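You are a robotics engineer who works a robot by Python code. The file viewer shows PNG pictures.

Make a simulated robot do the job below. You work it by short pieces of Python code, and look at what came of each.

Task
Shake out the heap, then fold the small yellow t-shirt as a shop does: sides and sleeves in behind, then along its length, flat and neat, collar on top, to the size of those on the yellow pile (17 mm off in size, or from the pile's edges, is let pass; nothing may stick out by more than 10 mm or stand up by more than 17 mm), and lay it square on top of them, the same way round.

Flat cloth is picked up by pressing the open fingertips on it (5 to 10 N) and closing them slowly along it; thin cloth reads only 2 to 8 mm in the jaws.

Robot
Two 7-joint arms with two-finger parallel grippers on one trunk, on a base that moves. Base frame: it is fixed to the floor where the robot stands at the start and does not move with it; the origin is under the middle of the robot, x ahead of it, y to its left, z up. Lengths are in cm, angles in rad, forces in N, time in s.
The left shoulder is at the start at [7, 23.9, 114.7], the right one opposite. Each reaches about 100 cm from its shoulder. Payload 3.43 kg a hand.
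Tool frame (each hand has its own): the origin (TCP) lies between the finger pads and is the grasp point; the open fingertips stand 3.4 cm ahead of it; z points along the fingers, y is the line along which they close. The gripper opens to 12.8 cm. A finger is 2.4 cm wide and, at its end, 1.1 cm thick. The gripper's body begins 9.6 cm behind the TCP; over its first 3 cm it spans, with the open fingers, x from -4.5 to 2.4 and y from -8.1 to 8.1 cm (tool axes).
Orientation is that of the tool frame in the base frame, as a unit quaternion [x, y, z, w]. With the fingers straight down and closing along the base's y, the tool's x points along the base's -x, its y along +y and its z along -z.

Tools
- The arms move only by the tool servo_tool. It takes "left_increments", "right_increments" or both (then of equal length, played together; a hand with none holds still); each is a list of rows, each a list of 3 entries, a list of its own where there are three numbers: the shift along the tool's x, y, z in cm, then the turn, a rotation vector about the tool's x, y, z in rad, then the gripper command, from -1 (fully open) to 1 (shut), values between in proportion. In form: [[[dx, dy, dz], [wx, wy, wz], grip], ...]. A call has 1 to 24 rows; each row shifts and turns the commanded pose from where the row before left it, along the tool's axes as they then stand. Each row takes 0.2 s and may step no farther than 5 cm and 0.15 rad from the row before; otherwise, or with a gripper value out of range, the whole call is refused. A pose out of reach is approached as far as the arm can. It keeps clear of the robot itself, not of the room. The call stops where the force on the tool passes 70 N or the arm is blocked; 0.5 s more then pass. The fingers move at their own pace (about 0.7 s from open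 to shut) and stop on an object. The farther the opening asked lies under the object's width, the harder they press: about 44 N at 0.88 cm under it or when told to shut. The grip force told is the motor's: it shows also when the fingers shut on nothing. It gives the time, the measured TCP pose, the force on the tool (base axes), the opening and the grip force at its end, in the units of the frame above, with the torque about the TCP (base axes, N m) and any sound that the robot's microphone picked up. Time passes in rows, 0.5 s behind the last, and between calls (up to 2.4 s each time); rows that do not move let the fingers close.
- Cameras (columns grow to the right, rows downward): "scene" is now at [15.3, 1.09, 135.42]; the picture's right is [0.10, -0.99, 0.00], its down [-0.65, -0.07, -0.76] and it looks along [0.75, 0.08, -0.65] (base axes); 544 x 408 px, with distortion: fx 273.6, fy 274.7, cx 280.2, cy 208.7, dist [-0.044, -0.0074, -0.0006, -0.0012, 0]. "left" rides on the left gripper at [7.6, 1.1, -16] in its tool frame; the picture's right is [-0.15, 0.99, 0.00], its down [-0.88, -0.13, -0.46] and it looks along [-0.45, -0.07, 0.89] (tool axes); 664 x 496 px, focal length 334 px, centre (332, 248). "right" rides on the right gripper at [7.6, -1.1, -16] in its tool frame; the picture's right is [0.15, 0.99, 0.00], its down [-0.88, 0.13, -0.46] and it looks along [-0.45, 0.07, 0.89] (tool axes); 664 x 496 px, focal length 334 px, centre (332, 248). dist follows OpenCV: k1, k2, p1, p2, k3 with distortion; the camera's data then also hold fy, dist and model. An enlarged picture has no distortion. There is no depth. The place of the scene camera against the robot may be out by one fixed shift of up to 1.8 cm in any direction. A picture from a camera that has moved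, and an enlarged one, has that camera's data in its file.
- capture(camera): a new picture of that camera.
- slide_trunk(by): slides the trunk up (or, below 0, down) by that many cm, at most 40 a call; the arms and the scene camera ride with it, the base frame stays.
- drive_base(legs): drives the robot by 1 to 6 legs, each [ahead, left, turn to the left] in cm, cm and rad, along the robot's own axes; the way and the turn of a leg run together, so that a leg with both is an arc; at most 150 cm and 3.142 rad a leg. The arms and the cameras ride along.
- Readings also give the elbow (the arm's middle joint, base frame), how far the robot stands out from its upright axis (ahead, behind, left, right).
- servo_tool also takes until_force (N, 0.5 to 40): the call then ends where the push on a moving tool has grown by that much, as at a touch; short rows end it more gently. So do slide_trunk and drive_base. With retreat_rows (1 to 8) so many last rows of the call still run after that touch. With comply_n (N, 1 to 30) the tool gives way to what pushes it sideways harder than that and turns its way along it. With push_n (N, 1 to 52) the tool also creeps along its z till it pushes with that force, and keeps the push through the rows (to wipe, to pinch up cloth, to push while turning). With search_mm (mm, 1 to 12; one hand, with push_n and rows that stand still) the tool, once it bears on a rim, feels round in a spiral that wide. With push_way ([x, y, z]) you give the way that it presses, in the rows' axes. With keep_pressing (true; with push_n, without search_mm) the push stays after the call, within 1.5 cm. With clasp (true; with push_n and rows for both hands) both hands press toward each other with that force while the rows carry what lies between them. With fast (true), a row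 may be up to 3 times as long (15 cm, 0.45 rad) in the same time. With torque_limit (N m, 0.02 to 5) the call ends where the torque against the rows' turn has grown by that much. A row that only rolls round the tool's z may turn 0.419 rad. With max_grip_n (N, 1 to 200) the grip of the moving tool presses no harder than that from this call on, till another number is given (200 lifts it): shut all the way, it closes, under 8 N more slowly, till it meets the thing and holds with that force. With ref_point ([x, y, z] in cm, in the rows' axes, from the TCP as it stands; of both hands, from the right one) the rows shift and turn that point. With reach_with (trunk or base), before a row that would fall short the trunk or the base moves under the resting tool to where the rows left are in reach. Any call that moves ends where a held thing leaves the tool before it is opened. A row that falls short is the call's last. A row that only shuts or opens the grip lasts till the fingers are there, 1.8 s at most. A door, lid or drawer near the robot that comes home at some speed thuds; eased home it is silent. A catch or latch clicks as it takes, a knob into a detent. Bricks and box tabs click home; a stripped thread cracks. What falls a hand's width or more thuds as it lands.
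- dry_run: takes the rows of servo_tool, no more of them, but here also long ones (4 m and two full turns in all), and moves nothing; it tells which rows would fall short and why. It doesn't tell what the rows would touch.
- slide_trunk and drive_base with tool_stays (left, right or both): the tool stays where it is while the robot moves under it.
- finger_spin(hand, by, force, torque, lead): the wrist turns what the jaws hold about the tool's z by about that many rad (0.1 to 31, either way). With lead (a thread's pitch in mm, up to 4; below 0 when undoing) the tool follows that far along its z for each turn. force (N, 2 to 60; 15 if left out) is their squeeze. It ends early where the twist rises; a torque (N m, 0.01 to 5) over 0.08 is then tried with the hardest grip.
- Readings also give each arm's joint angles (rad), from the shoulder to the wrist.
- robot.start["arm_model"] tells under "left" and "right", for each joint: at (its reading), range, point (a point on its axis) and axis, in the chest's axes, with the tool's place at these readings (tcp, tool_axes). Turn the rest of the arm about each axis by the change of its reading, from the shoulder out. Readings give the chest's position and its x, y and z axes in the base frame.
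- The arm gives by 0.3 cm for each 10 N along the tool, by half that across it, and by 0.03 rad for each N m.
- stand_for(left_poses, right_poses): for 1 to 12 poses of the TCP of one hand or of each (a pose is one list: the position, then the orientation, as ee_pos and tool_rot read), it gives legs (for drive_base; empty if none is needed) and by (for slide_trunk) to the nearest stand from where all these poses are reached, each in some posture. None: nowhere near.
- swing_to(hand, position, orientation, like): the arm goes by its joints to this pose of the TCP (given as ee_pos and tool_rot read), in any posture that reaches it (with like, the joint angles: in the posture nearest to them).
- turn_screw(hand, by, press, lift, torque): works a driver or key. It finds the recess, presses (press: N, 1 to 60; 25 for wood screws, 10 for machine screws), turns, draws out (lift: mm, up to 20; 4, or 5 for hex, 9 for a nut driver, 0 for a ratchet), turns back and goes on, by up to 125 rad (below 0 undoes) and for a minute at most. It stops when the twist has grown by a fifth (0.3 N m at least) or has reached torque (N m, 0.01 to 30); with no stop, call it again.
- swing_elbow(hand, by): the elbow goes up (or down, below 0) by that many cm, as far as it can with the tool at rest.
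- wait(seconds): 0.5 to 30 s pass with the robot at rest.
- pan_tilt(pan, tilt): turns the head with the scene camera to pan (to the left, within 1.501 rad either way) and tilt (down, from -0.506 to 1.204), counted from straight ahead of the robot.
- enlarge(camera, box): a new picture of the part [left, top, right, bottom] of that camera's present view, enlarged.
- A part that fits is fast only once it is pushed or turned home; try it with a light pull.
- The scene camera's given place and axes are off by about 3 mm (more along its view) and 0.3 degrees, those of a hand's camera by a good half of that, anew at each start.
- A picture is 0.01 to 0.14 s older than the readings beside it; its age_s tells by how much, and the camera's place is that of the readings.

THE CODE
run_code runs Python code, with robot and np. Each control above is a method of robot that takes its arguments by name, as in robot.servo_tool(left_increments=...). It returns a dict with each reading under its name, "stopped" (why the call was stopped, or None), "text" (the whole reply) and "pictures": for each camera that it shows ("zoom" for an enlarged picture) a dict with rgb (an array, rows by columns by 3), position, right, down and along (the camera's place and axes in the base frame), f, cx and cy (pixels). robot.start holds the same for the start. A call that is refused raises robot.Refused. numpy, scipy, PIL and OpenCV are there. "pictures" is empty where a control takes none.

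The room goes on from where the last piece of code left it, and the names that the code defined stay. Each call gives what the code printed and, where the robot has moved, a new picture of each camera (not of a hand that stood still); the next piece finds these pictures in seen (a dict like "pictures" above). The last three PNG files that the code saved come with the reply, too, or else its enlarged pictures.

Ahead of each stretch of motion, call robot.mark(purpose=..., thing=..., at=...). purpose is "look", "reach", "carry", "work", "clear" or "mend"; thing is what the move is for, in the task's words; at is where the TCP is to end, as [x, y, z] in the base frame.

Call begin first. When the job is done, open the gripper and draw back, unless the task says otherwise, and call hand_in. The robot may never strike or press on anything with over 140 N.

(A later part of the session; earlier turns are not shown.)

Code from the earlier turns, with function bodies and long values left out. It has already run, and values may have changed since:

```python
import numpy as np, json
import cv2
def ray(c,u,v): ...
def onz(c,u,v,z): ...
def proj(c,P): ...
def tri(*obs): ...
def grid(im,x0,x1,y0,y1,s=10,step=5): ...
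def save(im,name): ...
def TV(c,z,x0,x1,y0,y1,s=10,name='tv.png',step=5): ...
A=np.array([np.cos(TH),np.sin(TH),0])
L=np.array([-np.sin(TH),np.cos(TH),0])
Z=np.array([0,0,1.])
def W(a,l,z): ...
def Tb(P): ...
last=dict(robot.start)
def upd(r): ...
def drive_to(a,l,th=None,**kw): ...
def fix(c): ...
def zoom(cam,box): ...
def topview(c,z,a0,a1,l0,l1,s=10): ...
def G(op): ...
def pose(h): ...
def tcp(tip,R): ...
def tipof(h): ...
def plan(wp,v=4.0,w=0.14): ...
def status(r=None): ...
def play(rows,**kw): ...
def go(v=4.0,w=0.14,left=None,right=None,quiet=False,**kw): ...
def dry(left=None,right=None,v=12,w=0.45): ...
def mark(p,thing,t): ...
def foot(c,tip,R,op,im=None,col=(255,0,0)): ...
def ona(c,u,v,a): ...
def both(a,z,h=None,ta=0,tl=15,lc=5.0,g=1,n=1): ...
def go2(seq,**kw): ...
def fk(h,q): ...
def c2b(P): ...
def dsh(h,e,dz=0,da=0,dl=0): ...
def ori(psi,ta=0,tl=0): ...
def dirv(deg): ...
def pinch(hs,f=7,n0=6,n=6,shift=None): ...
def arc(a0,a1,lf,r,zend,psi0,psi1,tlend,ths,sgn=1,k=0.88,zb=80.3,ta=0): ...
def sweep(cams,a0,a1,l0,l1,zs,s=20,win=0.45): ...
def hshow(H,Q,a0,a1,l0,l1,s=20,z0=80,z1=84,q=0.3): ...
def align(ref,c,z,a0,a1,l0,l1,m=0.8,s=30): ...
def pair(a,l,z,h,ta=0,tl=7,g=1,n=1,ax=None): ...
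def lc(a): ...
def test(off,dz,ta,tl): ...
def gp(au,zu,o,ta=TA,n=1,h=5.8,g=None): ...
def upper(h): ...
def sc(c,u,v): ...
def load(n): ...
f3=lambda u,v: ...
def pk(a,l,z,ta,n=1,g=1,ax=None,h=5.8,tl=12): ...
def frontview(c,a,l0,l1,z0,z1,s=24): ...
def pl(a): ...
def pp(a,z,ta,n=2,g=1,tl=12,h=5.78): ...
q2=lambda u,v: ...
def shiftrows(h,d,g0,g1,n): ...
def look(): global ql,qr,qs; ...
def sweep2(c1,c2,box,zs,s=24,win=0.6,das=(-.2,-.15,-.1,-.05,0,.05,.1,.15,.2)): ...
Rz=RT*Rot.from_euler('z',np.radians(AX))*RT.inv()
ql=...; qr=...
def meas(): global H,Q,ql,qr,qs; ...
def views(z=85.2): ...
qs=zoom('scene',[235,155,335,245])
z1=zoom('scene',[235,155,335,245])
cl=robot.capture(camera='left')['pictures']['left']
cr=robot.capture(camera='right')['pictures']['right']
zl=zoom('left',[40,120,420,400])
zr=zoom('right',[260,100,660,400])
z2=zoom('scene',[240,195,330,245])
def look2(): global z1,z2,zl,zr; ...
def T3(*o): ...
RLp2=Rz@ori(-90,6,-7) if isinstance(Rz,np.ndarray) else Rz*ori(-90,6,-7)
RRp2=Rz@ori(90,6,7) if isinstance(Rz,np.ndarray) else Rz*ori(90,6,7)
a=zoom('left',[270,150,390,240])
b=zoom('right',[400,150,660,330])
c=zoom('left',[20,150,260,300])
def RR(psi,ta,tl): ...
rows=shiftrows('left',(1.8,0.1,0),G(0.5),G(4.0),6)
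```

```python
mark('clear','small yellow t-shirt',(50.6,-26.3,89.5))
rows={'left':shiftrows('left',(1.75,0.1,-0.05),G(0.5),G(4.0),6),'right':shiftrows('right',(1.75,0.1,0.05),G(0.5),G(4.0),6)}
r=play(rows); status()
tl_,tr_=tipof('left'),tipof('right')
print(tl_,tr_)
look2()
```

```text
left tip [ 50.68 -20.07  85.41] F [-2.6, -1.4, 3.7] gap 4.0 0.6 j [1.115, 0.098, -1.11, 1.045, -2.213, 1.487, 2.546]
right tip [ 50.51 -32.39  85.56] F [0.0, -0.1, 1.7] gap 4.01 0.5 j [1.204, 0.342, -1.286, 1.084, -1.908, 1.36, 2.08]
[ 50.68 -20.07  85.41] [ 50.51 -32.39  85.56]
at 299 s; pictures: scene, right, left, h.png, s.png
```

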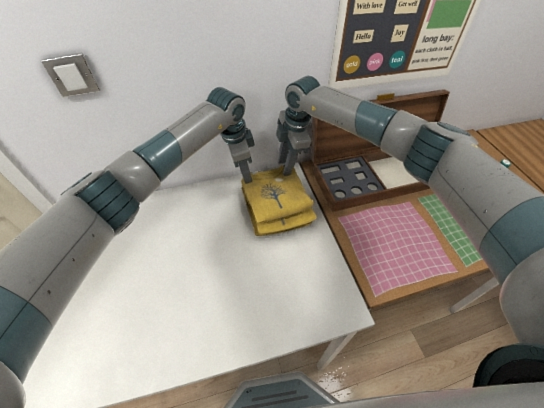

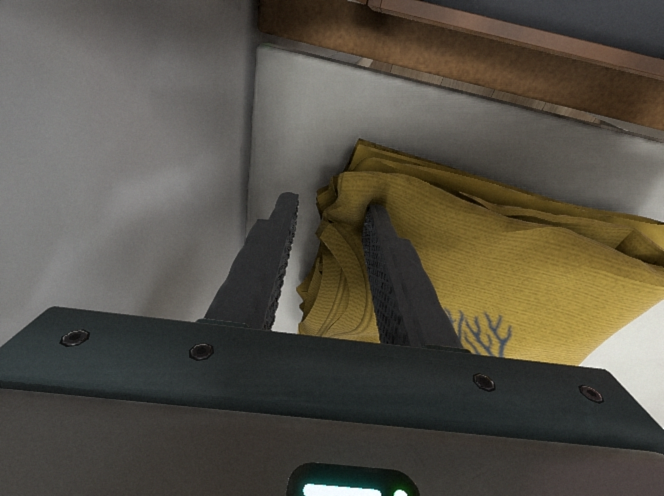

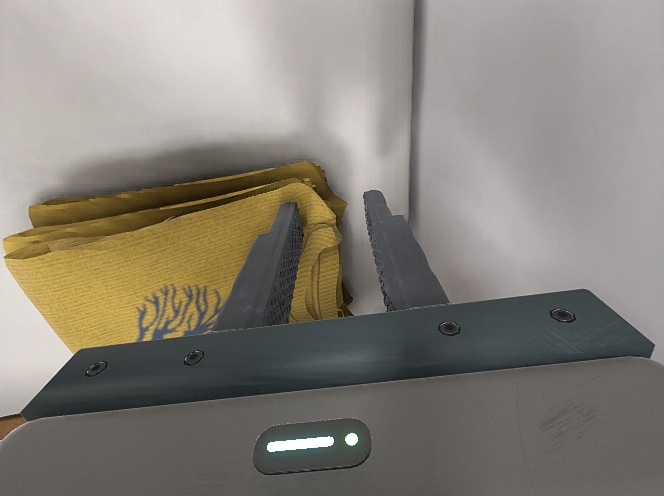

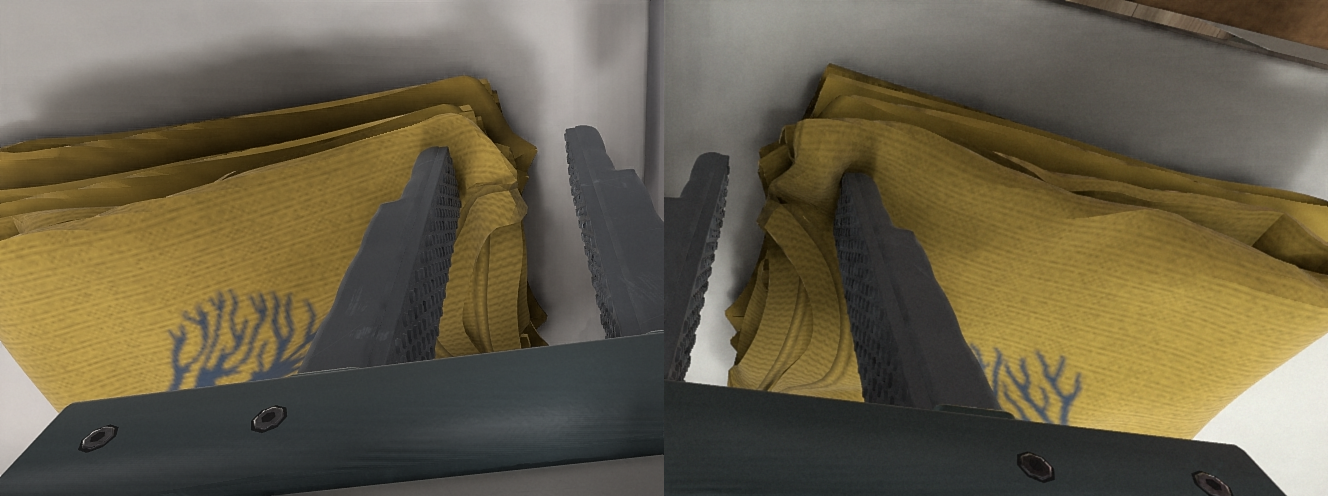

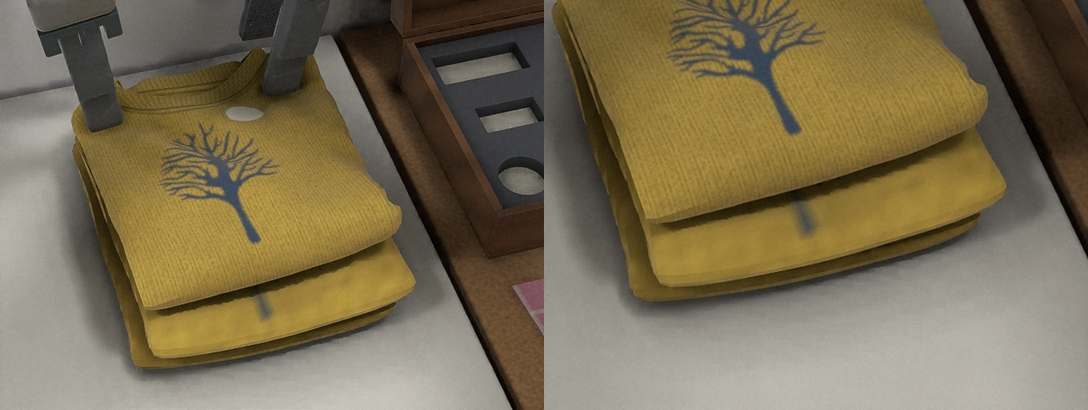

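```python
mark('reach','small yellow t-shirt',(41,-27,96))
p=pp(41,96,3,n=5,g=G(12.7),h=10,tl=14)
print(type(p),p if not isinstance(p,dict) else {k:(v[0] if isinstance(v,tuple) else v) for k,v in p.items()})
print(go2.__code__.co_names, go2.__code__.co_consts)
```

```text
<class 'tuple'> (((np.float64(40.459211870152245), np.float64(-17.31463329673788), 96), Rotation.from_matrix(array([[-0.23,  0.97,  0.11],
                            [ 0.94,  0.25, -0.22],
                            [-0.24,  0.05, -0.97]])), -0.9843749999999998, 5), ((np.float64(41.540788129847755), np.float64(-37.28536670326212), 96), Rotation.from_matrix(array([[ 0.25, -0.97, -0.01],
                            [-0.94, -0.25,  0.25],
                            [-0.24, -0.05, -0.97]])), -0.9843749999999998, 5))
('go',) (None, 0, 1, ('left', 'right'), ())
at 299 s; pictures: none, as the robot has not moved
```

```python
up=(((49.8,-19.8,89.2),RR(-90,8,-8),G(4.2),4),((49.7,-32.8,89.3),RR(90,8,8),G(4.2),4))
r=go2([up,pp(41,96,3,n=6,g=G(12.7),h=10,tl=14)])
meas()
```

```text
left tip [ 40.46 -17.34  95.8 ] F [-0.6, 0.6, -0.6] gap 12.67 0.0 j [1.075, 0.3, -0.981, 1.623, -2.044, 1.724, 2.819]
right tip [ 41.61 -37.26  95.87] F [1.3, 1.3, -0.4] gap 12.73 0.1 j [1.241, 0.613, -1.18, 1.48, -1.703, 1.546, 2.18]
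  > left joints allow a turn about the tool's z of: [5.934, -0.349]
  > right joints allow a turn about the tool's z of: [0.873, -5.061]
(np.float32(0.07871965), -0.05)
at 302 s; pictures: scene, right, left, o2.png, o.png, o3.png
```

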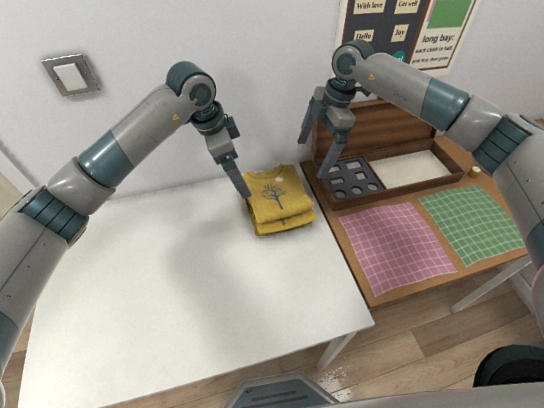

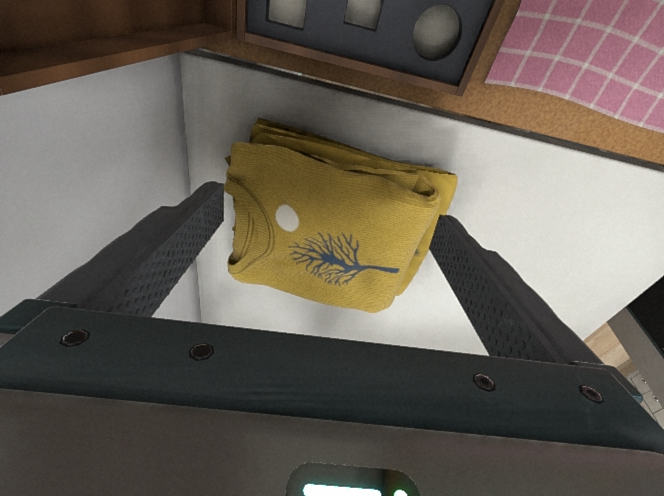

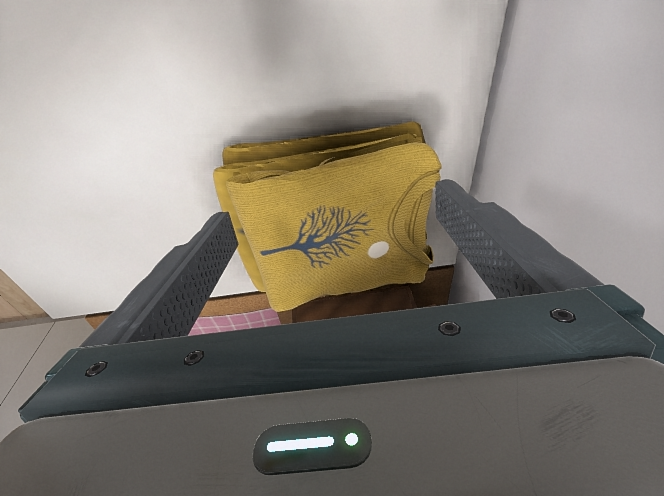

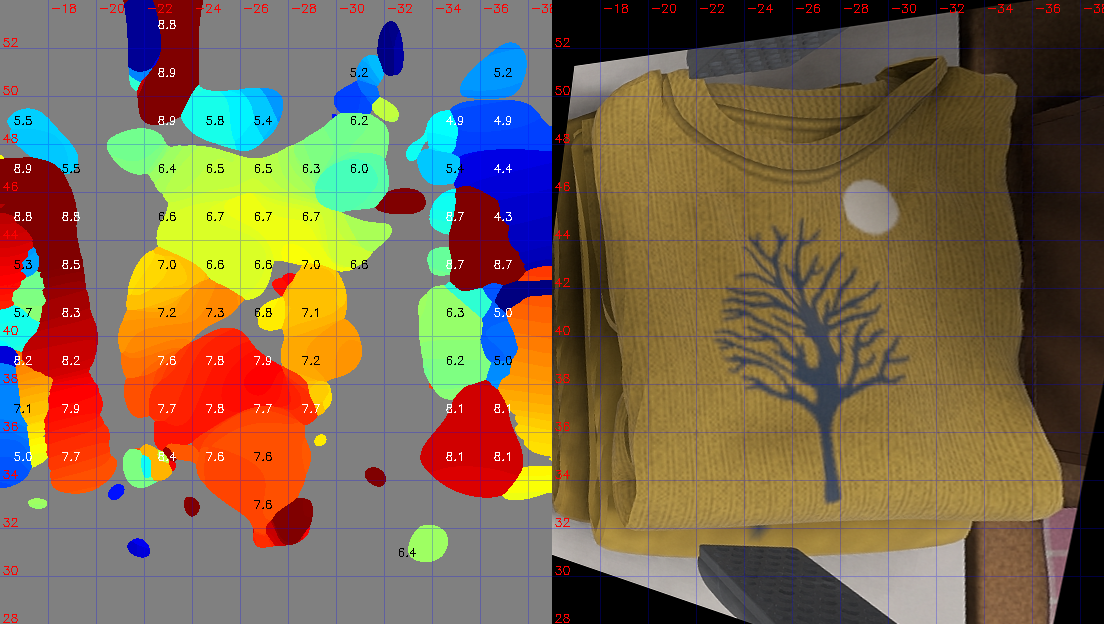

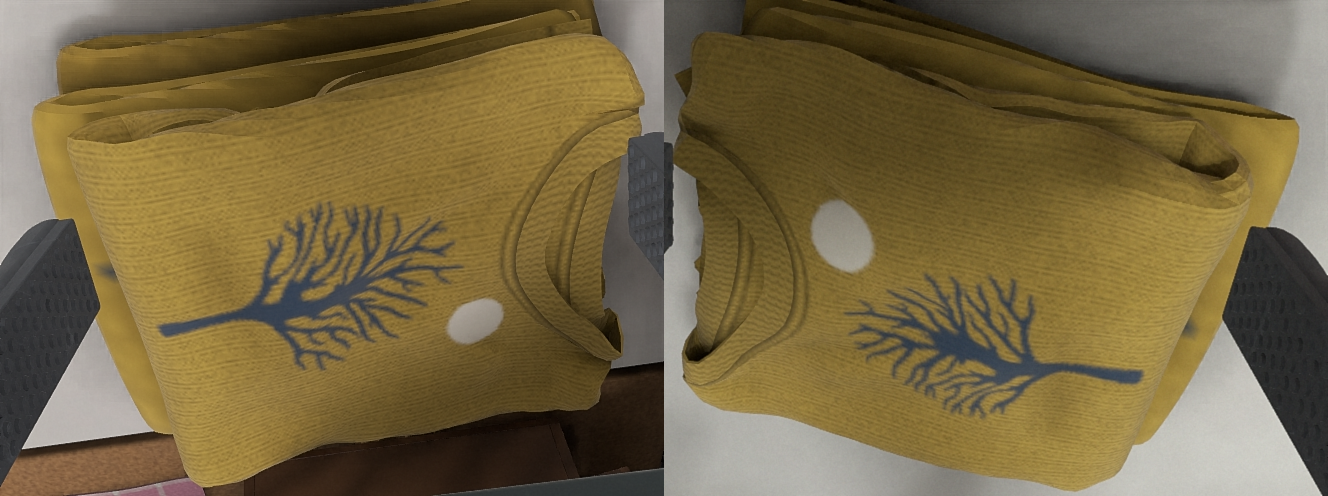

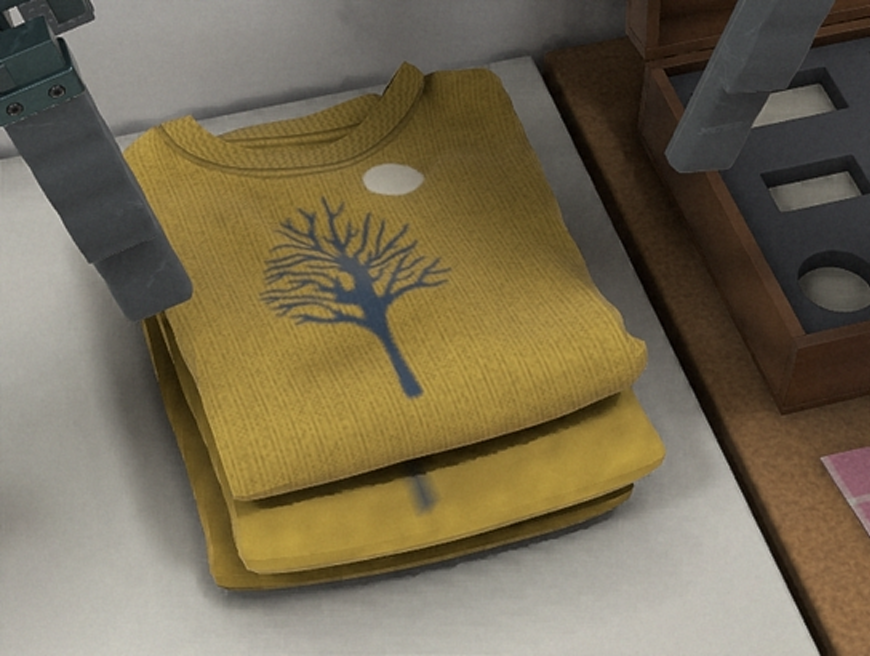

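```python
a=zoom('left',[370,120,460,290]); b=zoom('right',[205,115,295,290]); c=zoom('scene',[240,160,310,200])
print(a['rgb'].shape,b['rgb'].shape)
save(np.hstack([a['rgb'],b['rgb']]),'a.png'); save(cv2.resize(c['rgb'],None,fx=1.6,fy=1.6,interpolation=cv2.INTER_CUBIC),'c.png')
print('L tip',T3((ql,640,108),(qr,688-664,368),(qs,190/1.6,116/1.6)))
print('R tip',T3((ql,622,350),(qr,680-664,128),(qs,408/1.6,62/1.6)))
print('R sh corner',T3((ql,598,407),(qr,697-664,36),(qs,492/1.6,70/1.6)))
print('L corner',T3((ql,68,140),(qs,235/1.6,497/1.6)))
print('R corner',T3((qr,1250-664,185),(qs,646/1.6,348/1.6)))
print('trunk end',T3((ql,161,331),(qr,1141-664,377),(qs,413/1.6,396/1.6)))
```

```text
(496, 664, 3) (496, 664, 3)
L tip (array([ 50.98, -21.16,  86.64]), [0.63, 0.24, 0.73])
R tip (array([ 51.66, -31.94,  86.44]), [0.11, 0.28, 0.35])
R sh corner (array([ 50.99, -35.49,  86.12]), [0.02, 0.01, 0.03])
L corner (array([ 31.82, -19.48,  85.67]), [0.03, 0.03])
R corner (array([ 32.83, -35.88,  87.92]), [0.05, 0.05])
trunk end (array([ 33.3 , -26.73,  87.54]), [0.13, 0.11, 0.09])
at 302 s; pictures: a.png, c.png
```

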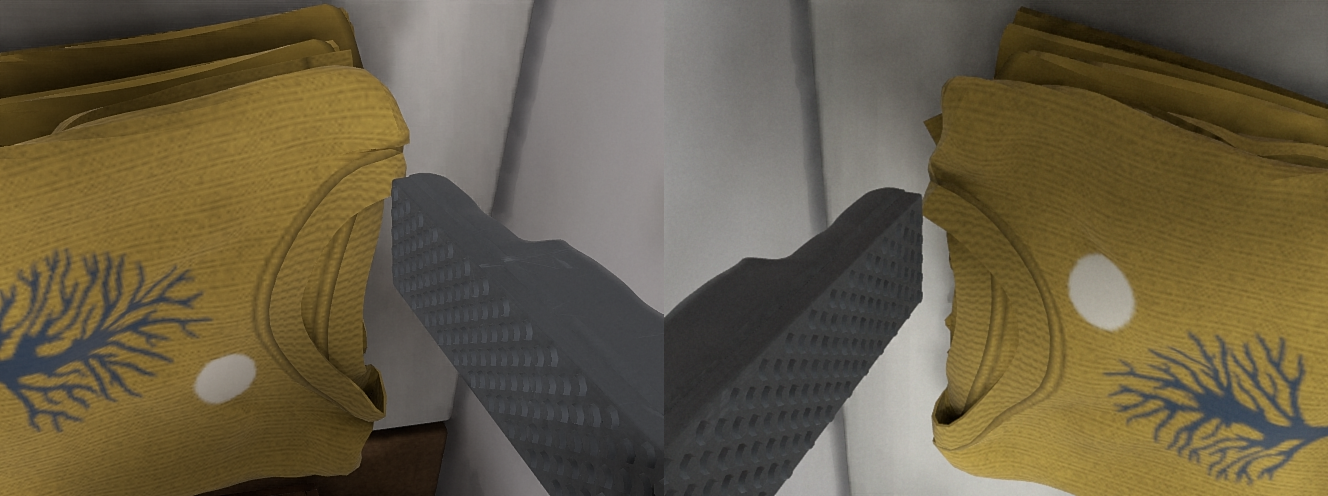

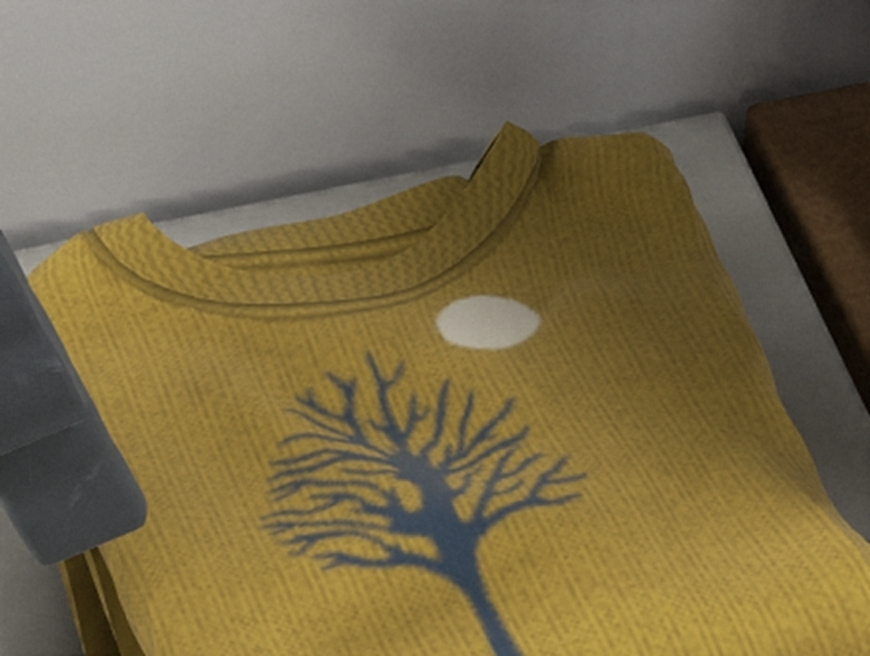

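```python
for ta in (55,62,70):
    Rg=RR(90,ta,0)
    s,c=np.sin(np.radians(ta)),np.cos(np.radians(ta))
    tipg=np.array([33.3+2*c,-27.7,84.65+1.1*s+2*s])
    pre=tipg+np.array([-5*s,-0.2,5*c+0.5])
    print(ta,tipg,pre)
    print(dry(right=[((33,-32,95),RR(90,ta*0.55,7),G(8),3),(tuple(pre),Rg,G(4),3),(tuple(tipg),Rg,G(4),2),(tuple(tipg+[-4,0,1]),Rg,1,2)]))
print(last['right_elbow'],Tb(np.array(last['right_elbow'])))
```

```text
55 [ 34.45 -27.7   87.19] [ 30.35 -27.9   90.56]
10 rows: right hand would fall short: row 5, 6, 7, 8, 9, 10 (row 5: joint 5, 7 at its end (1 is at the shoulder); short by 0.3 cm and 0.017 rad; another posture of the arm reaches the last pose; with reach_with the robot looks for a place from which the rows are in reach)
{'stopped': None, 'text': 'right hand would fall short: row 5, 6, 7, 8, 9, 10 (row 5: joint 5, 7 at its end (1 is at the shoulder); short by 0.3 cm and 0.017 rad; another posture of the arm reaches the last pose; with reach_with the robot looks for a place from which the rows are in reach)', 'right hand would fall short': 'row 5, 6, 7, 8, 9, 10 (row 5: joint 5, 7 at its end (1 is at the shoulder); short by 0.3 cm and 0.017 rad; another posture of the arm reaches the last pose; with reach_with the robot looks for a place from which the rows are in reach)', 'pictures': {}}
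62 [ 34.24 -27.7   87.39] [ 29.82 -27.9   90.23]
10 rows: right hand would fall short: row 5, 6, 7, 8, 9, 10 (row 5: joint 5 at its end (1 is at the shoulder); short by 1.9 cm and 0.122 rad; another posture of the arm reaches the last pose; with reach_with the robot looks for a place from which the rows are in reach)
{'stopped': None, 'text': 'right hand would fall short: row 5, 6, 7, 8, 9, 10 (row 5: joint 5 at its end (1 is at the shoulder); short by 1.9 cm and 0.122 rad; another posture of the arm reaches the last pose; with reach_with the robot looks for a place from which the rows are in reach)', 'right hand would fall short': 'row 5, 6, 7, 8, 9, 10 (row 5: joint 5 at its end (1 is at the shoulder); short by 1.9 cm and 0.122 rad; another posture of the arm reaches the last pose; with reach_with the robot looks for a place from which the rows are in reach)', 'pictures': {}}
70 [ 33.98 -27.7   87.56] [ 29.29 -27.9   89.77]
10 rows: right hand would fall short: row 4, 5, 6, 7, 8, 9, 10 (row 4: joint 5 at its end (1 is at the shoulder); short by 0.4 cm and 0.017 rad; another posture of the arm reaches the last pose; with reach_with the robot looks for a place from which the rows are in reach)
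{'stopped': None, 'text': 'right hand would fall short: row 4, 5, 6, 7, 8, 9, 10 (row 4: joint 5 at its end (1 is at the shoulder); short by 0.4 cm and 0.017 rad; another posture of the arm reaches the last pose; with reach_with the robot looks for a place from which the rows are in reach)', 'right hand would fall short': 'row 4, 5, 6, 7, 8, 9, 10 (row 4: joint 5 at its end (1 is at the shoulder); short by 0.4 cm and 0.017 rad; another posture of the arm reaches the last pose; with reach_with the robot looks for a place from which the rows are in reach)', 'pictures': {}}
[81.5, -74.3, 117.9] [ 11.74 -61.72 117.9 ]
at 302 s; pictures: scene
```

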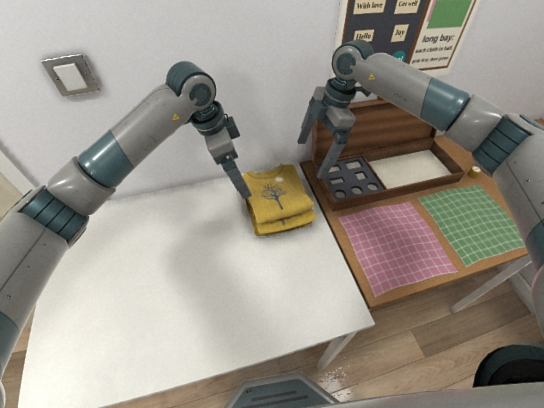

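```python
import io,contextlib
def dq(**k):
    with contextlib.redirect_stdout(io.StringIO()):
        r=dry(**k)
    return r['text'][:150]
for h,psi,sg in (('right',90,1),('left',-90,-1)):
  for ta in (45,52,60):
    for tl in (-10,0,10):
        Rg=RR(psi,ta,tl)
        s,c=np.sin(np.radians(ta)),np.cos(np.radians(ta))
        tipg=np.array([33.3+2*c,-27.7,84.65+1.1*s+2*s])
        pre=tipg+np.array([-5*s,-0.2,5*c+0.5])
        print(h,ta,tl,dq(**{h:[((33,-27.5-sg*4,95),RR(psi,ta*0.55,7*sg),G(8),3),(tuple(pre),Rg,G(4),3),(tuple(tipg),Rg,G(4),2),(tuple(tipg+[-4,0,1]),Rg,1,2)]}))
for h in ('left','right'):
    print([j['range'] for j in robot.start['arm_model'][h]['joints']] if 'joints' in robot.start['arm_model'][h] else robot.start['arm_model'][h].keys())
```

```text
right 45 -10 right hand would fall short: row 6, 7, 8, 9, 10 (row 6: joint 5, 7 at its end (1 is at the shoulder); short by 0.6 cm and 0.035 rad; another posture o
right 45 0 right hand would fall short: row 7, 9 (row 7: joint 5, 7 at its end (1 is at the shoulder); short by 1.9 cm and 0.017 rad; another posture of the arm 
right 45 10 right hand would fall short: row 10 (row 10: joint 5 at its end (1 is at the shoulder); short by 1.4 cm and 0.0 rad; another posture of the arm reache
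right 52 -10 right hand would fall short: row 6, 7, 8, 9, 10 (row 6: joint 5, 7 at its end (1 is at the shoulder); short by 2.5 cm and 0.157 rad; another posture o
right 52 0 right hand would fall short: row 6, 7, 8, 9, 10 (row 6: joint 5, 7 at its end (1 is at the shoulder); short by 2.1 cm and 0.122 rad; another posture o
right 52 10 right hand would fall short: row 6, 7, 8, 9, 10 (row 6: joint 5 at its end (1 is at the shoulder); short by 1.5 cm and 0.087 rad; another posture of t
right 60 -10 right hand would fall short: row 5, 6, 7, 8, 9, 10 (row 5: joint 5, 7 at its end (1 is at the shoulder); short by 1.6 cm and 0.105 rad; another postur
right 60 0 right hand would fall short: row 5, 6, 7, 8, 9, 10 (row 5: joint 5, 7 at its end (1 is at the shoulder); short by 1.4 cm and 0.087 rad; another postur
right 60 10 right hand would fall short: row 5, 6, 7, 8, 9, 10 (row 5: joint 5 at its end (1 is at the shoulder); short by 0.9 cm and 0.052 rad; another posture o
left 45 -10 left hand would fall short: row 5, 6, 10 (row 5: joint 5, 7 at its end (1 is at the shoulder); short by 1.1 cm and 0.052 rad; another posture of the a
left 45 0 left hand would fall short: row 5, 6, 10 (row 5: joint 5, 6, 7 at its end (1 is at the shoulder); short by 1.4 cm and 0.07 rad; another posture of the
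left 45 10 left hand would fall short: row 4, 5, 6, 7, 8, 9, 10 (row 4: joint 6, 7 at its end (1 is at the shoulder); short by 0.9 cm and 0.052 rad; another post
left 52 -10 left hand would fall short: row 5, 6, 7, 8, 9, 10 (row 5: joint 5, 7 at its end (1 is at the shoulder); short by 2.7 cm and 0.14 rad; another posture 
left 52 0 left hand would fall short: row 4, 5, 6, 7, 8, 9, 10 (row 4: joint 5, 6, 7 at its end (1 is at the shoulder); short by 0.5 cm and 0.035 rad; another p
left 52 10 left hand would fall short: row 4, 5, 6, 7, 8, 9, 10 (row 4: joint 5, 6, 7 at its end (1 is at the shoulder); short by 1.0 cm and 0.07 rad; another po
left 60 -10 left hand would fall short: row 4, 5, 6, 7, 8, 9, 10 (row 4: joint 5, 7 at its end (1 is at the shoulder); short by 1.7 cm and 0.105 rad; another post
left 60 0 left hand would fall short: row 4, 5, 6, 7, 8, 9, 10 (row 4: joint 5, 6, 7 at its end (1 is at the shoulder); short by 1.9 cm and 0.122 rad; another p
left 60 10 left hand would fall short: row 4, 5, 6, 7, 8, 9, 10 (row 4: joint 5, 6, 7 at its end (1 is at the shoulder); short by 2.1 cm and 0.122 rad; another p
dict_keys(['at', 'range', 'point', 'axis', 'slides', 'tcp', 'tool_axes'])
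dict_keys(['at', 'range', 'point', 'axis', 'slides', 'tcp', 'tool_axes'])
at 302 s; pictures: scene
```

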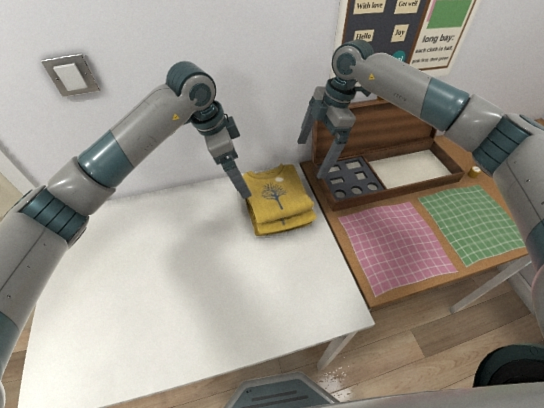

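```python
import types
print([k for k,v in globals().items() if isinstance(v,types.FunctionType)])
m=robot.start['arm_model']['right']
for k in m: print(k,m[k])
print(last['chest position'],last['chest axes'],last['trunk travel left (down, up)'],last['right_joint angles'],last['right_ee_pos'])
```

```text
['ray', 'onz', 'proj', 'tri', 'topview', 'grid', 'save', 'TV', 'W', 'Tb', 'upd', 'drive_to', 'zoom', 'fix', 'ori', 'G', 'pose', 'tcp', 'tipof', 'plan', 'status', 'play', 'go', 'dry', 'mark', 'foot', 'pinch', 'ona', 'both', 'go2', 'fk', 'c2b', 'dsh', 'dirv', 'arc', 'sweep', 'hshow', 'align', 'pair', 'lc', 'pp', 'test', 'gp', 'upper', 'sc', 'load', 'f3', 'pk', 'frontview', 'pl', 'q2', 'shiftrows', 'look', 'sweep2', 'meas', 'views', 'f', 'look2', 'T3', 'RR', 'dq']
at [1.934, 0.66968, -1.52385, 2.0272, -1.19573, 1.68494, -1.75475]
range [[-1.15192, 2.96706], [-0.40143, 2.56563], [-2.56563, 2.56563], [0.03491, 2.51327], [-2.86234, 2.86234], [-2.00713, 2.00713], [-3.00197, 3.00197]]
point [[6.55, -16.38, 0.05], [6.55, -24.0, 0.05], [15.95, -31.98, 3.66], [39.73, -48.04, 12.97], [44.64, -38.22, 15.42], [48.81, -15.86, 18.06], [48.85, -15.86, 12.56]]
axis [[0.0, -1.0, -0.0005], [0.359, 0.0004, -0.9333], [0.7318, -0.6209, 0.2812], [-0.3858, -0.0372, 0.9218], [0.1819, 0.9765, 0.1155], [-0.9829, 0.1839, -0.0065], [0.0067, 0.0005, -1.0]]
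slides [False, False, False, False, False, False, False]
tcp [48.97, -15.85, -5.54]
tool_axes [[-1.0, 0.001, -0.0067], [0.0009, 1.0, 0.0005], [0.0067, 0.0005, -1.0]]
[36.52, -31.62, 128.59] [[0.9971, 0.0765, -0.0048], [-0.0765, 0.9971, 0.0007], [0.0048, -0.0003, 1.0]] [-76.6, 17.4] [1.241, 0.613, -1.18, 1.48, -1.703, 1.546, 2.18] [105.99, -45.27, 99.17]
at 302 s; pictures: none, as the robot has not moved
```

```python
from scipy.spatial.transform import Rotation as Rot
from scipy.optimize import least_squares
def FK(h,q,dz=0):
    m=robot.start['arm_model'][h]
    P=np.array(m['tcp'],float); R=np.array(m['tool_axes'],float).T
    el=np.array(m['point'][3],float)
    for i in range(6,-1,-1):
        r=Rot.from_rotvec(np.array(m['axis'][i])/np.linalg.norm(m['axis'][i])*(q[i]-m['at'][i])).as_matrix()
        p=np.array(m['point'][i]); P=p+r@(P-p); R=r@R
        if i<3: el=p+r@(el-p)
    C=np.array(last['chest axes']).T; c=np.array(last['chest position'])+[0,0,dz]
    return c+C@P, C@R, c+C@el
P,R,el=FK('right',last['right_joint angles']); print(P,last['right_ee_pos'],el,last['right_elbow'])
def IK(h,tip,Rg,dz=0,q0=None,marg=0.1):
    m=robot.start['arm_model'][h]; rg=np.array(m['range'])
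    Pt=W(*tip)-Rg.apply([0,0,3.4]); Rm=Rg.as_matrix()
    q0=np.array(last[h+'_joint angles']) if q0 is None else q0
    def f(q):
        P,R,el=FK(h,q,dz)
        return np.r_[P-Pt,30*Rot.from_matrix(R@Rm.T).as_rotvec(),0.02*(q-q0)]
    s=least_squares(f,np.clip(q0,rg[:,0]+marg+1e-3,rg[:,1]-marg-1e-3),bounds=(rg[:,0]+marg,rg[:,1]-marg))
    return s.x,np.linalg.norm(s.fun[:6]),Tb(FK(h,s.x,dz)[2])
for dz in (0,-15):
  for ta in (45,60):
    for yaw in (0,15,30):
        Rg=Rot.from_euler('z',yaw,degrees=True)*RR(90,ta,0)
        q,e,el=IK('right',(34.2,-27.7,87.4),Rg,dz)
        print(dz,ta,yaw,np.round(q,2),round(e,2),np.round(el))
```

```text
[105.68 -45.31  99.5 ] [105.99, -45.27, 99.17] [ 81.67 -74.46 117.81] [81.5, -74.3, 117.9]
0 45 0 [ 1.    0.63 -1.48  2.15 -2.76  1.41  2.9 ] 2.94 [  8. -62. 109.]
0 45 15 [ 0.63  0.66 -1.04  2.15 -2.76  1.24  2.35] 0.82 [ -1. -62. 101.]
0 45 30 [ 0.75  0.78 -1.17  2.1  -2.57  0.97  2.16] 0.0 [ -1. -66. 105.]
0 60 0 [ 1.05  0.68 -1.5   2.16 -2.76  1.32  2.9 ] 10.2 [  7. -63. 111.]
0 60 15 [-0.03 -0.3   0.14  2.15 -2.76  1.24  0.86] 1.06 [-17. -24.  87.]
0 60 30 [ 0.42  0.76 -0.91  2.09 -2.76  0.7   2.05] 0.0 [ -9. -65.  99.]
-15 45 0 [ 1.05  0.58 -1.19  2.34 -2.64  1.73  2.81] 0.0 [ 10. -60.  96.]
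-15 45 15 [ 1.01  0.7  -1.12  2.33 -2.51  1.47  2.54] 0.0 [  6. -64.  96.]
-15 45 30 [ 1.01  0.8  -1.09  2.26 -2.3   1.21  2.22] 0.0 [  4. -68.  98.]
-15 60 0 [ 1.12  0.66 -1.34  2.4  -2.76  1.61  2.9 ] 4.42 [  9. -63.  99.]
-15 60 15 [ 0.43  0.46 -0.52  2.4  -2.76  1.43  2.02] 1.17 [ -4. -55.  79.]
-15 60 30 [ 0.75  0.85 -0.96  2.32 -2.57  0.96  2.21] 0.0 [ -2. -69.  93.]
at 302 s; pictures: none, as the robot has not moved
```

```python
for ta in (50,60,68):
    for tl in (18,25,32):
        Rg=RR(90,ta,tl)
        M=Rg.as_matrix()
        zt=np.array([M[:,2]@A,M[:,2]@L,M[2,2]]) if len(A)==3 else None
        yt=np.array([M[:,1]@A,M[:,1]@L,M[2,1]])
        s,c=np.sin(np.radians(ta)),np.cos(np.radians(ta))
        tipg=np.array([33.3+2*c,-27.7,84.65+1.1*s+2*s])
        pre=tipg-5*zt+[0,0,0.5]
        q,e,el=IK('right',tuple(tipg),Rg)
        print(ta,tl,np.round(zt,2),np.round(yt,2),np.round(q,2),round(e,2),dq(right=[((33,-33,95),RR(90,ta*0.55,(14+tl)/2),G(8),3),(tuple(pre),Rg,G(4),3),(tuple(tipg),Rg,G(4),2),(tuple(tipg+[-4,0,1]),Rg,1,2)])[:110])
```

```text
Traceback (most recent call last):
  File "code135", line 10, in <module>
    q,e,el=IK('right',tuple(tipg),Rg)
           ~~^^^^^^^^^^^^^^^^^^^^^^^^
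  File "code134", line 21, in IK
    s=least_squares(f,np.clip(q0,rg[:,0]+marg+1e-3,rg[:,1]-marg-1e-3),bounds=(rg[:,0]+marg,rg[:,1]-marg))
  File "code134", line 20, in f
    return np.r_[P-Pt,30*Rot.from_matrix(R@Rm.T).as_rotvec(),0.02*(q-q0)]
           ~~~~~^^^^^^^^^^^^^^^^^^^^^^^^^^^^^^^^^^^^^^^^^^^^^^^^^^^^^^^^^
ValueError: all the input arrays must have same number of dimensions, but the array at index 0 has 2 dimension(s) and the array at index 1 has 1 dimension(s)
at 302 s; pictures: none, as the robot has not moved
```

```python
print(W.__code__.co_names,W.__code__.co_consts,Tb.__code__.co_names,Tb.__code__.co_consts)
print(A,L,Z)
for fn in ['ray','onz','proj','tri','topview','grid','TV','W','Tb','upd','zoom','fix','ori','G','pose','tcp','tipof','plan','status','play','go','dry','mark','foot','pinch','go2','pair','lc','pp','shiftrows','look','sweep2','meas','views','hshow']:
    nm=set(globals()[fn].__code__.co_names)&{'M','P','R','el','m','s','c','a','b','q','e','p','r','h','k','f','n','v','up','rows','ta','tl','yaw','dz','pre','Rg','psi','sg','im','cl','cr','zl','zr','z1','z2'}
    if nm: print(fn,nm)
print(cl['position'],cr['position'],last['left_ee_pos'],last['left_tool_rot'],last['right_ee_pos'],last['right_tool_rot'])
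print(z1['position'],ql['position'],qr['position'])
```

```text
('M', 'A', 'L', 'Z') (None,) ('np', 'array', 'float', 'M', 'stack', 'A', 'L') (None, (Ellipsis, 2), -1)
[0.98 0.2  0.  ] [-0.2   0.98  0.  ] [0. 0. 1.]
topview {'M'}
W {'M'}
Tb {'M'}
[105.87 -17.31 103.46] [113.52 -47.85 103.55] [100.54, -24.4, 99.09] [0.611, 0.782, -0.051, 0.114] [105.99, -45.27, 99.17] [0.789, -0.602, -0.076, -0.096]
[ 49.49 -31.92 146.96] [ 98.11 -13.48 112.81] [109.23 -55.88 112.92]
at 302 s; pictures: none, as the robot has not moved
```

```python
prs=[([81.5,-74.3],[11.74,-61.72]),([96.46,-44.81],[32.21,-35.74]),([92.57,-29.11],[31.49,-19.59])]
for Pb,t_ in prs: print(np.array(Pb+[0])-t_[0]*A-t_[1]*L)
M=np.array([81.5,-74.3,0])-11.74*A+61.72*L
print(M); status()
for ta in (50,60,68):
    for tl in (18,25,32):
        Rg=RR(90,ta,tl)
        Mx=Rg.as_matrix()
        zt=np.array([Mx[:,2]@A,Mx[:,2]@L,Mx[2,2]])
        yt=np.array([Mx[:,1]@A,Mx[:,1]@L,Mx[2,1]])
        s,c=np.sin(np.radians(ta)),np.cos(np.radians(ta))
        tipg=np.array([33.3+2*c,-27.7,84.65+1.1*s+2*s])
        pre=tipg-5*zt+[0,0,0.5]
        q,e,el=IK('right',tuple(tipg),Rg)
        print(ta,tl,np.round(zt,2),np.round(yt,2),np.round(q,2),round(e,2),dq(right=[((33,-33,95),RR(90,ta*0.55,(14+tl)/2),G(8),3),(tuple(pre),Rg,G(4),3),(tuple(tipg),Rg,G(4),2),(tuple(tipg+[-4,0,1]),Rg,1,2)])[:110])
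```

```text
[ 57.85 -16.1    0.  ]
[ 57.85 -16.1    0.  ]
[ 57.84 -16.1    0.  ]
[ 57.85 -16.1    0.  ]
left tip [ 40.46 -17.35  95.8 ] F [-0.6, 0.6, -0.6] gap 12.67 0.0 j [1.075, 0.3, -0.981, 1.623, -2.044, 1.724, 2.819]
right tip [ 41.61 -37.26  95.87] F [1.3, 1.3, -0.4] gap 12.73 0.1 j [1.241, 0.613, -1.18, 1.48, -1.703, 1.546, 2.18]
50 18 [ 0.71  0.35 -0.61] [-0.64 -0.03 -0.77] [ 0.36  0.6  -0.74  2.12 -2.76  1.04  2.24] 0.0 every row is in reach
50 25 [ 0.67  0.46 -0.58] [-0.64 -0.03 -0.77] [ 0.48  0.75 -0.92  2.07 -2.63  0.81  2.31] 0.0 every row is in reach
50 32 [ 0.62  0.56 -0.55] [-0.64 -0.03 -0.77] [ 0.51  0.79 -0.93  2.01 -2.4   0.65  2.14] 0.0 every row is in reach
60 18 [ 0.81  0.35 -0.48] [-0.5  -0.03 -0.87] [ 0.04  0.29 -0.32  2.13 -2.76  0.98  1.69] 0.0 every row is in reach
60 25 [ 0.76  0.46 -0.45] [-0.5  -0.03 -0.87] [ 0.28  0.68 -0.74  2.08 -2.76  0.69  2.16] 0.0 every row is in reach
60 32 [ 0.7   0.57 -0.42] [-0.5  -0.03 -0.87] [ 0.34  0.75 -0.8   2.01 -2.52  0.53  2.02] 0.0 every row is in reach
68 18 [ 0.86  0.36 -0.36] [-0.37 -0.02 -0.93] [-0.04  0.27 -0.3   2.11 -2.76  0.77  1.58] 0.0 every row is in reach
68 25 [ 0.82  0.47 -0.34] [-0.37 -0.02 -0.93] [ 0.11  0.59 -0.58  2.06 -2.76  0.56  1.93] 0.0 every row is in reach
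68 32 [ 0.76  0.57 -0.32] [-0.37 -0.02 -0.93] [ 0.21  0.7  -0.7   2.   -2.54  0.41  1.86] 0.0 every row is in reach
at 302 s; pictures: scene
```

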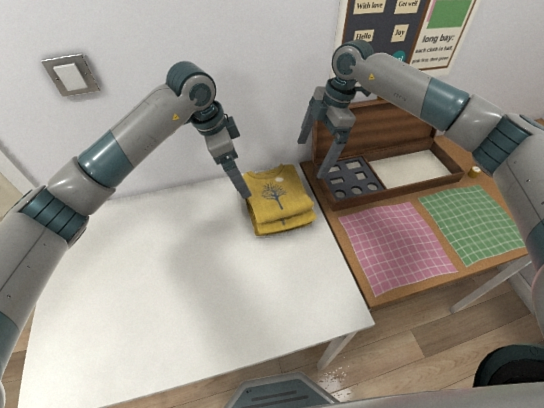

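```python
TA,TL=60,22
Rg=RR(90,TA,TL); Mx=Rg.as_matrix()
zt=np.array([Mx[:,2]@A,Mx[:,2]@L,Mx[2,2]]); yt=-np.array([Mx[:,1]@A,Mx[:,1]@L,Mx[2,1]])  # yt: toward upper finger
OP=4.0
Pin=np.array([33.2,-27.6,85.8]); tipg=Pin+yt*OP/2
pre=tipg+np.array([-4.2,-0.3,1.2])
print(tipg,pre,zt,yt)
mark('reach','small yellow t-shirt',tuple(tipg-3.4*zt))
wp=[((32,-32,94.5),RR(90,TA*0.6,19),G(7),5),(tuple(pre),Rg,G(OP),5)]
print(dq(right=wp))
r=go(right=wp)
a_=zoom('right',[200,100,480,310]); b_=zoom('left',[200,150,330,330]); c_=zoom('scene',[235,165,335,255])
save(a_['rgb'],'a.png'); save(b_['rgb'],'b.png'); save(c_['rgb'],'c.png')
```

```text
[ 34.2  -27.55  87.53] [ 30.   -27.85  88.73] [ 0.78  0.42 -0.46] [0.5  0.03 0.87]
every row is in reach
left tip [ 40.53 -17.32  95.77] F [-1.0, 0.6, -0.3] gap 12.67 0.1 j [1.077, 0.3, -0.981, 1.613, -2.042, 1.723, 2.813]
right tip [ 30.05 -27.8   88.77] F [6.8, 1.9, 1.9] gap 3.98 0.0 j [0.126, 0.642, -0.621, 2.244, -2.852, 0.833, 2.145]
  > right joints allow a turn about the tool's z of: [1.92, -5.061]
at 305 s; pictures: scene, right, a.png, b.png, c.png
```

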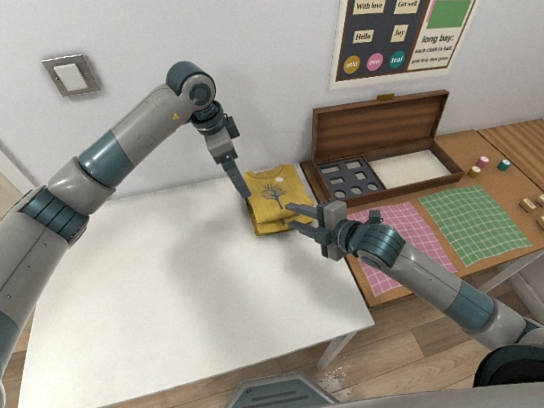

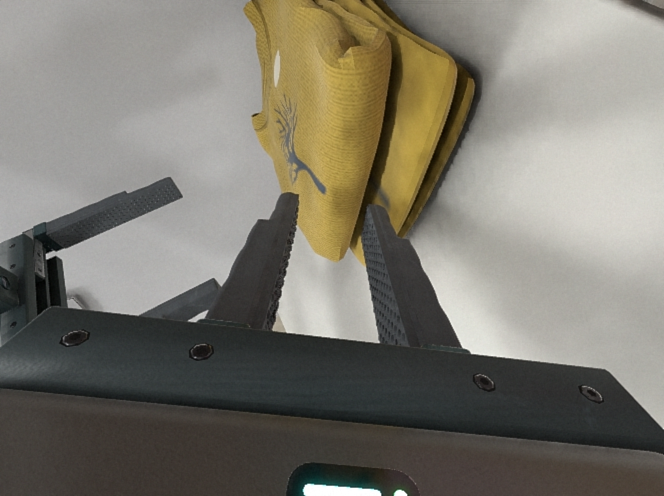

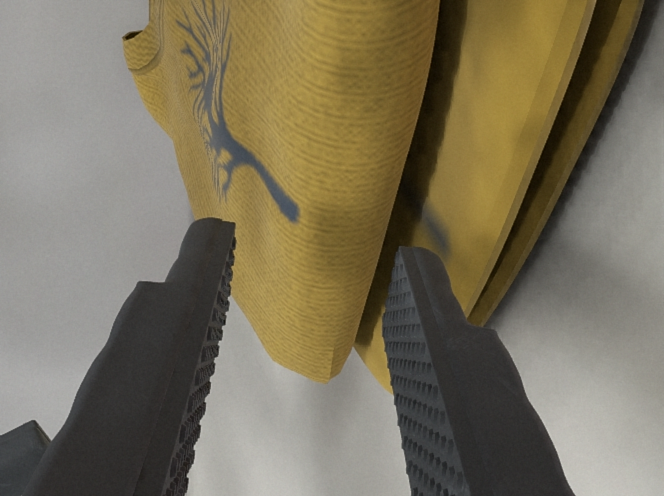

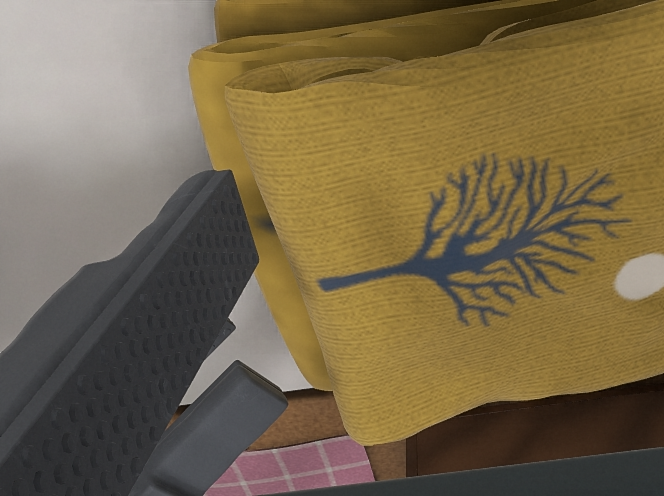

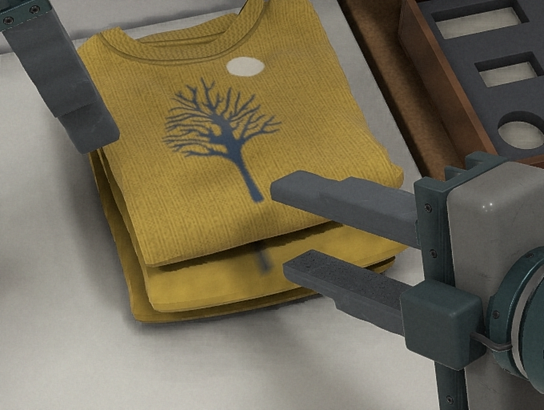

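```python
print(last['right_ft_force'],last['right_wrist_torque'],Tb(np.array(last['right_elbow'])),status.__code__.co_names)
print(last['text'][:900])
cr=zoom('right',[0,0,664,496]); print(np.round(Tb(np.array(cr['position'])),1))
e_=zoom('right',[260,0,480,165]); save(e_['rgb'],'e.png')
# profile: hem-side silhouette seen from the right camera at given l
for (u,v) in [(438,10),(425,100),(402,185),(380,265),(356,340)]:
    pts=[]
    for z in (84.6,85.0,85.5):
        pts.append(np.round(Tb(onz(a_,u,v,z))[:2],1))
    print((u,v),pts)
```

```text
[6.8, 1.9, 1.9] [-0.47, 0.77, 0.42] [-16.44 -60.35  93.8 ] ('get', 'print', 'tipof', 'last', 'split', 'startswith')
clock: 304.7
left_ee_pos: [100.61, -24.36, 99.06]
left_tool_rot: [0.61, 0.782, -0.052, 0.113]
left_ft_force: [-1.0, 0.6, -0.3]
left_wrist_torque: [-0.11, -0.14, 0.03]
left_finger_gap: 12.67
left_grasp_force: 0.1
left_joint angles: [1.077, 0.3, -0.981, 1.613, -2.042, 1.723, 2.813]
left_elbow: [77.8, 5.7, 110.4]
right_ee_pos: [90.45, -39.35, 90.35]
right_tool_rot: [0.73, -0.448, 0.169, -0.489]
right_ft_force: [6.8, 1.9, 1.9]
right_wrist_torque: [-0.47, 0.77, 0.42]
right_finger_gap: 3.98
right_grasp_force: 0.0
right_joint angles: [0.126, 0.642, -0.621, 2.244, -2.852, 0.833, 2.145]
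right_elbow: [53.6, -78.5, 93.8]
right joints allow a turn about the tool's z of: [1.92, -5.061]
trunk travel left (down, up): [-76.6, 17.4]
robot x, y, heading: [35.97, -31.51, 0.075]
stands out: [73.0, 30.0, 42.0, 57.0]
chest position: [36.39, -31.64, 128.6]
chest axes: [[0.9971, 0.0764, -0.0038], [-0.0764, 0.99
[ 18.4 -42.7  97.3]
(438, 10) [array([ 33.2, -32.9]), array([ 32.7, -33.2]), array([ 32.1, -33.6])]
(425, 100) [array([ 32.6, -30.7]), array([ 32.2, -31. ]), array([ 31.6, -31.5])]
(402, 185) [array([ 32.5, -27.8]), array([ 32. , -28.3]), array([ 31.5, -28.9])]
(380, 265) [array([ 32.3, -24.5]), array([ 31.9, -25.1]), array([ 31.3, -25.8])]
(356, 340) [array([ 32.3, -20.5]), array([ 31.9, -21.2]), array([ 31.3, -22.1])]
at 305 s; pictures: e.png
```

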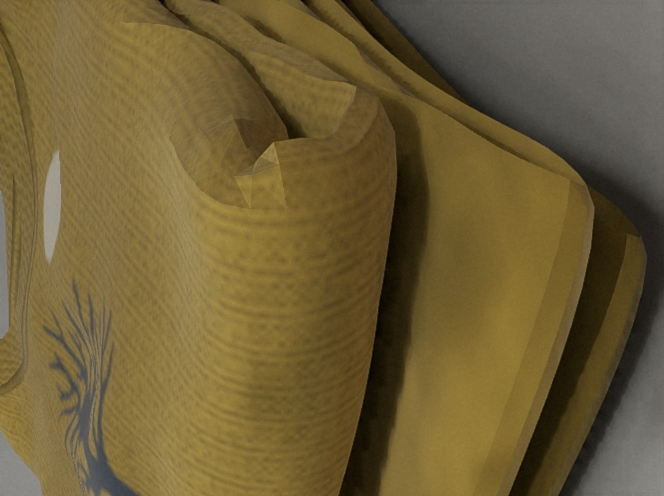

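```python
OP=3.2
Pin=np.array([32.95,-27.7,85.75]); tipg=Pin+yt*OP/2
mark('reach','small yellow t-shirt',tuple(tipg-3.4*zt))
t1=tipg+np.array([-2.0,-0.1,0.15])
t2=tipg-yt*0.55
r=go(right=[(tuple(t1),Rg,G(OP),3),(tuple(tipg),Rg,G(OP),4),(tuple(t2),Rg,G(2.0),3),(tuple(t2),Rg,G(0.9),3),(tuple(t2),Rg,1,1)],v=2)
def look3():
    global a_,b_,c_
    a_=zoom('right',[200,60,480,270]); b_=zoom('left',[205,130,445,315]); c_=zoom('scene',[235,160,335,250])
    save(a_['rgb'],'a.png'); save(b_['rgb'],'b.png'); save(c_['rgb'],'c.png')
look3()
```

```text
left tip [ 40.47 -17.3   95.82] F [-0.5, 0.6, 0.1] gap 12.67 0.1 j [1.077, 0.3, -0.981, 1.614, -2.042, 1.724, 2.813]
right tip [ 33.43 -27.63  86.76] F [7.1, 2.0, 1.8] gap 0.47 27.3 j [0.126, 0.545, -0.555, 2.121, -2.775, 0.792, 1.983]
  > right joints allow a turn about the tool's z of: [1.92, -5.061]
at 313 s; pictures: scene, right, a.png, b.png, c.png
```

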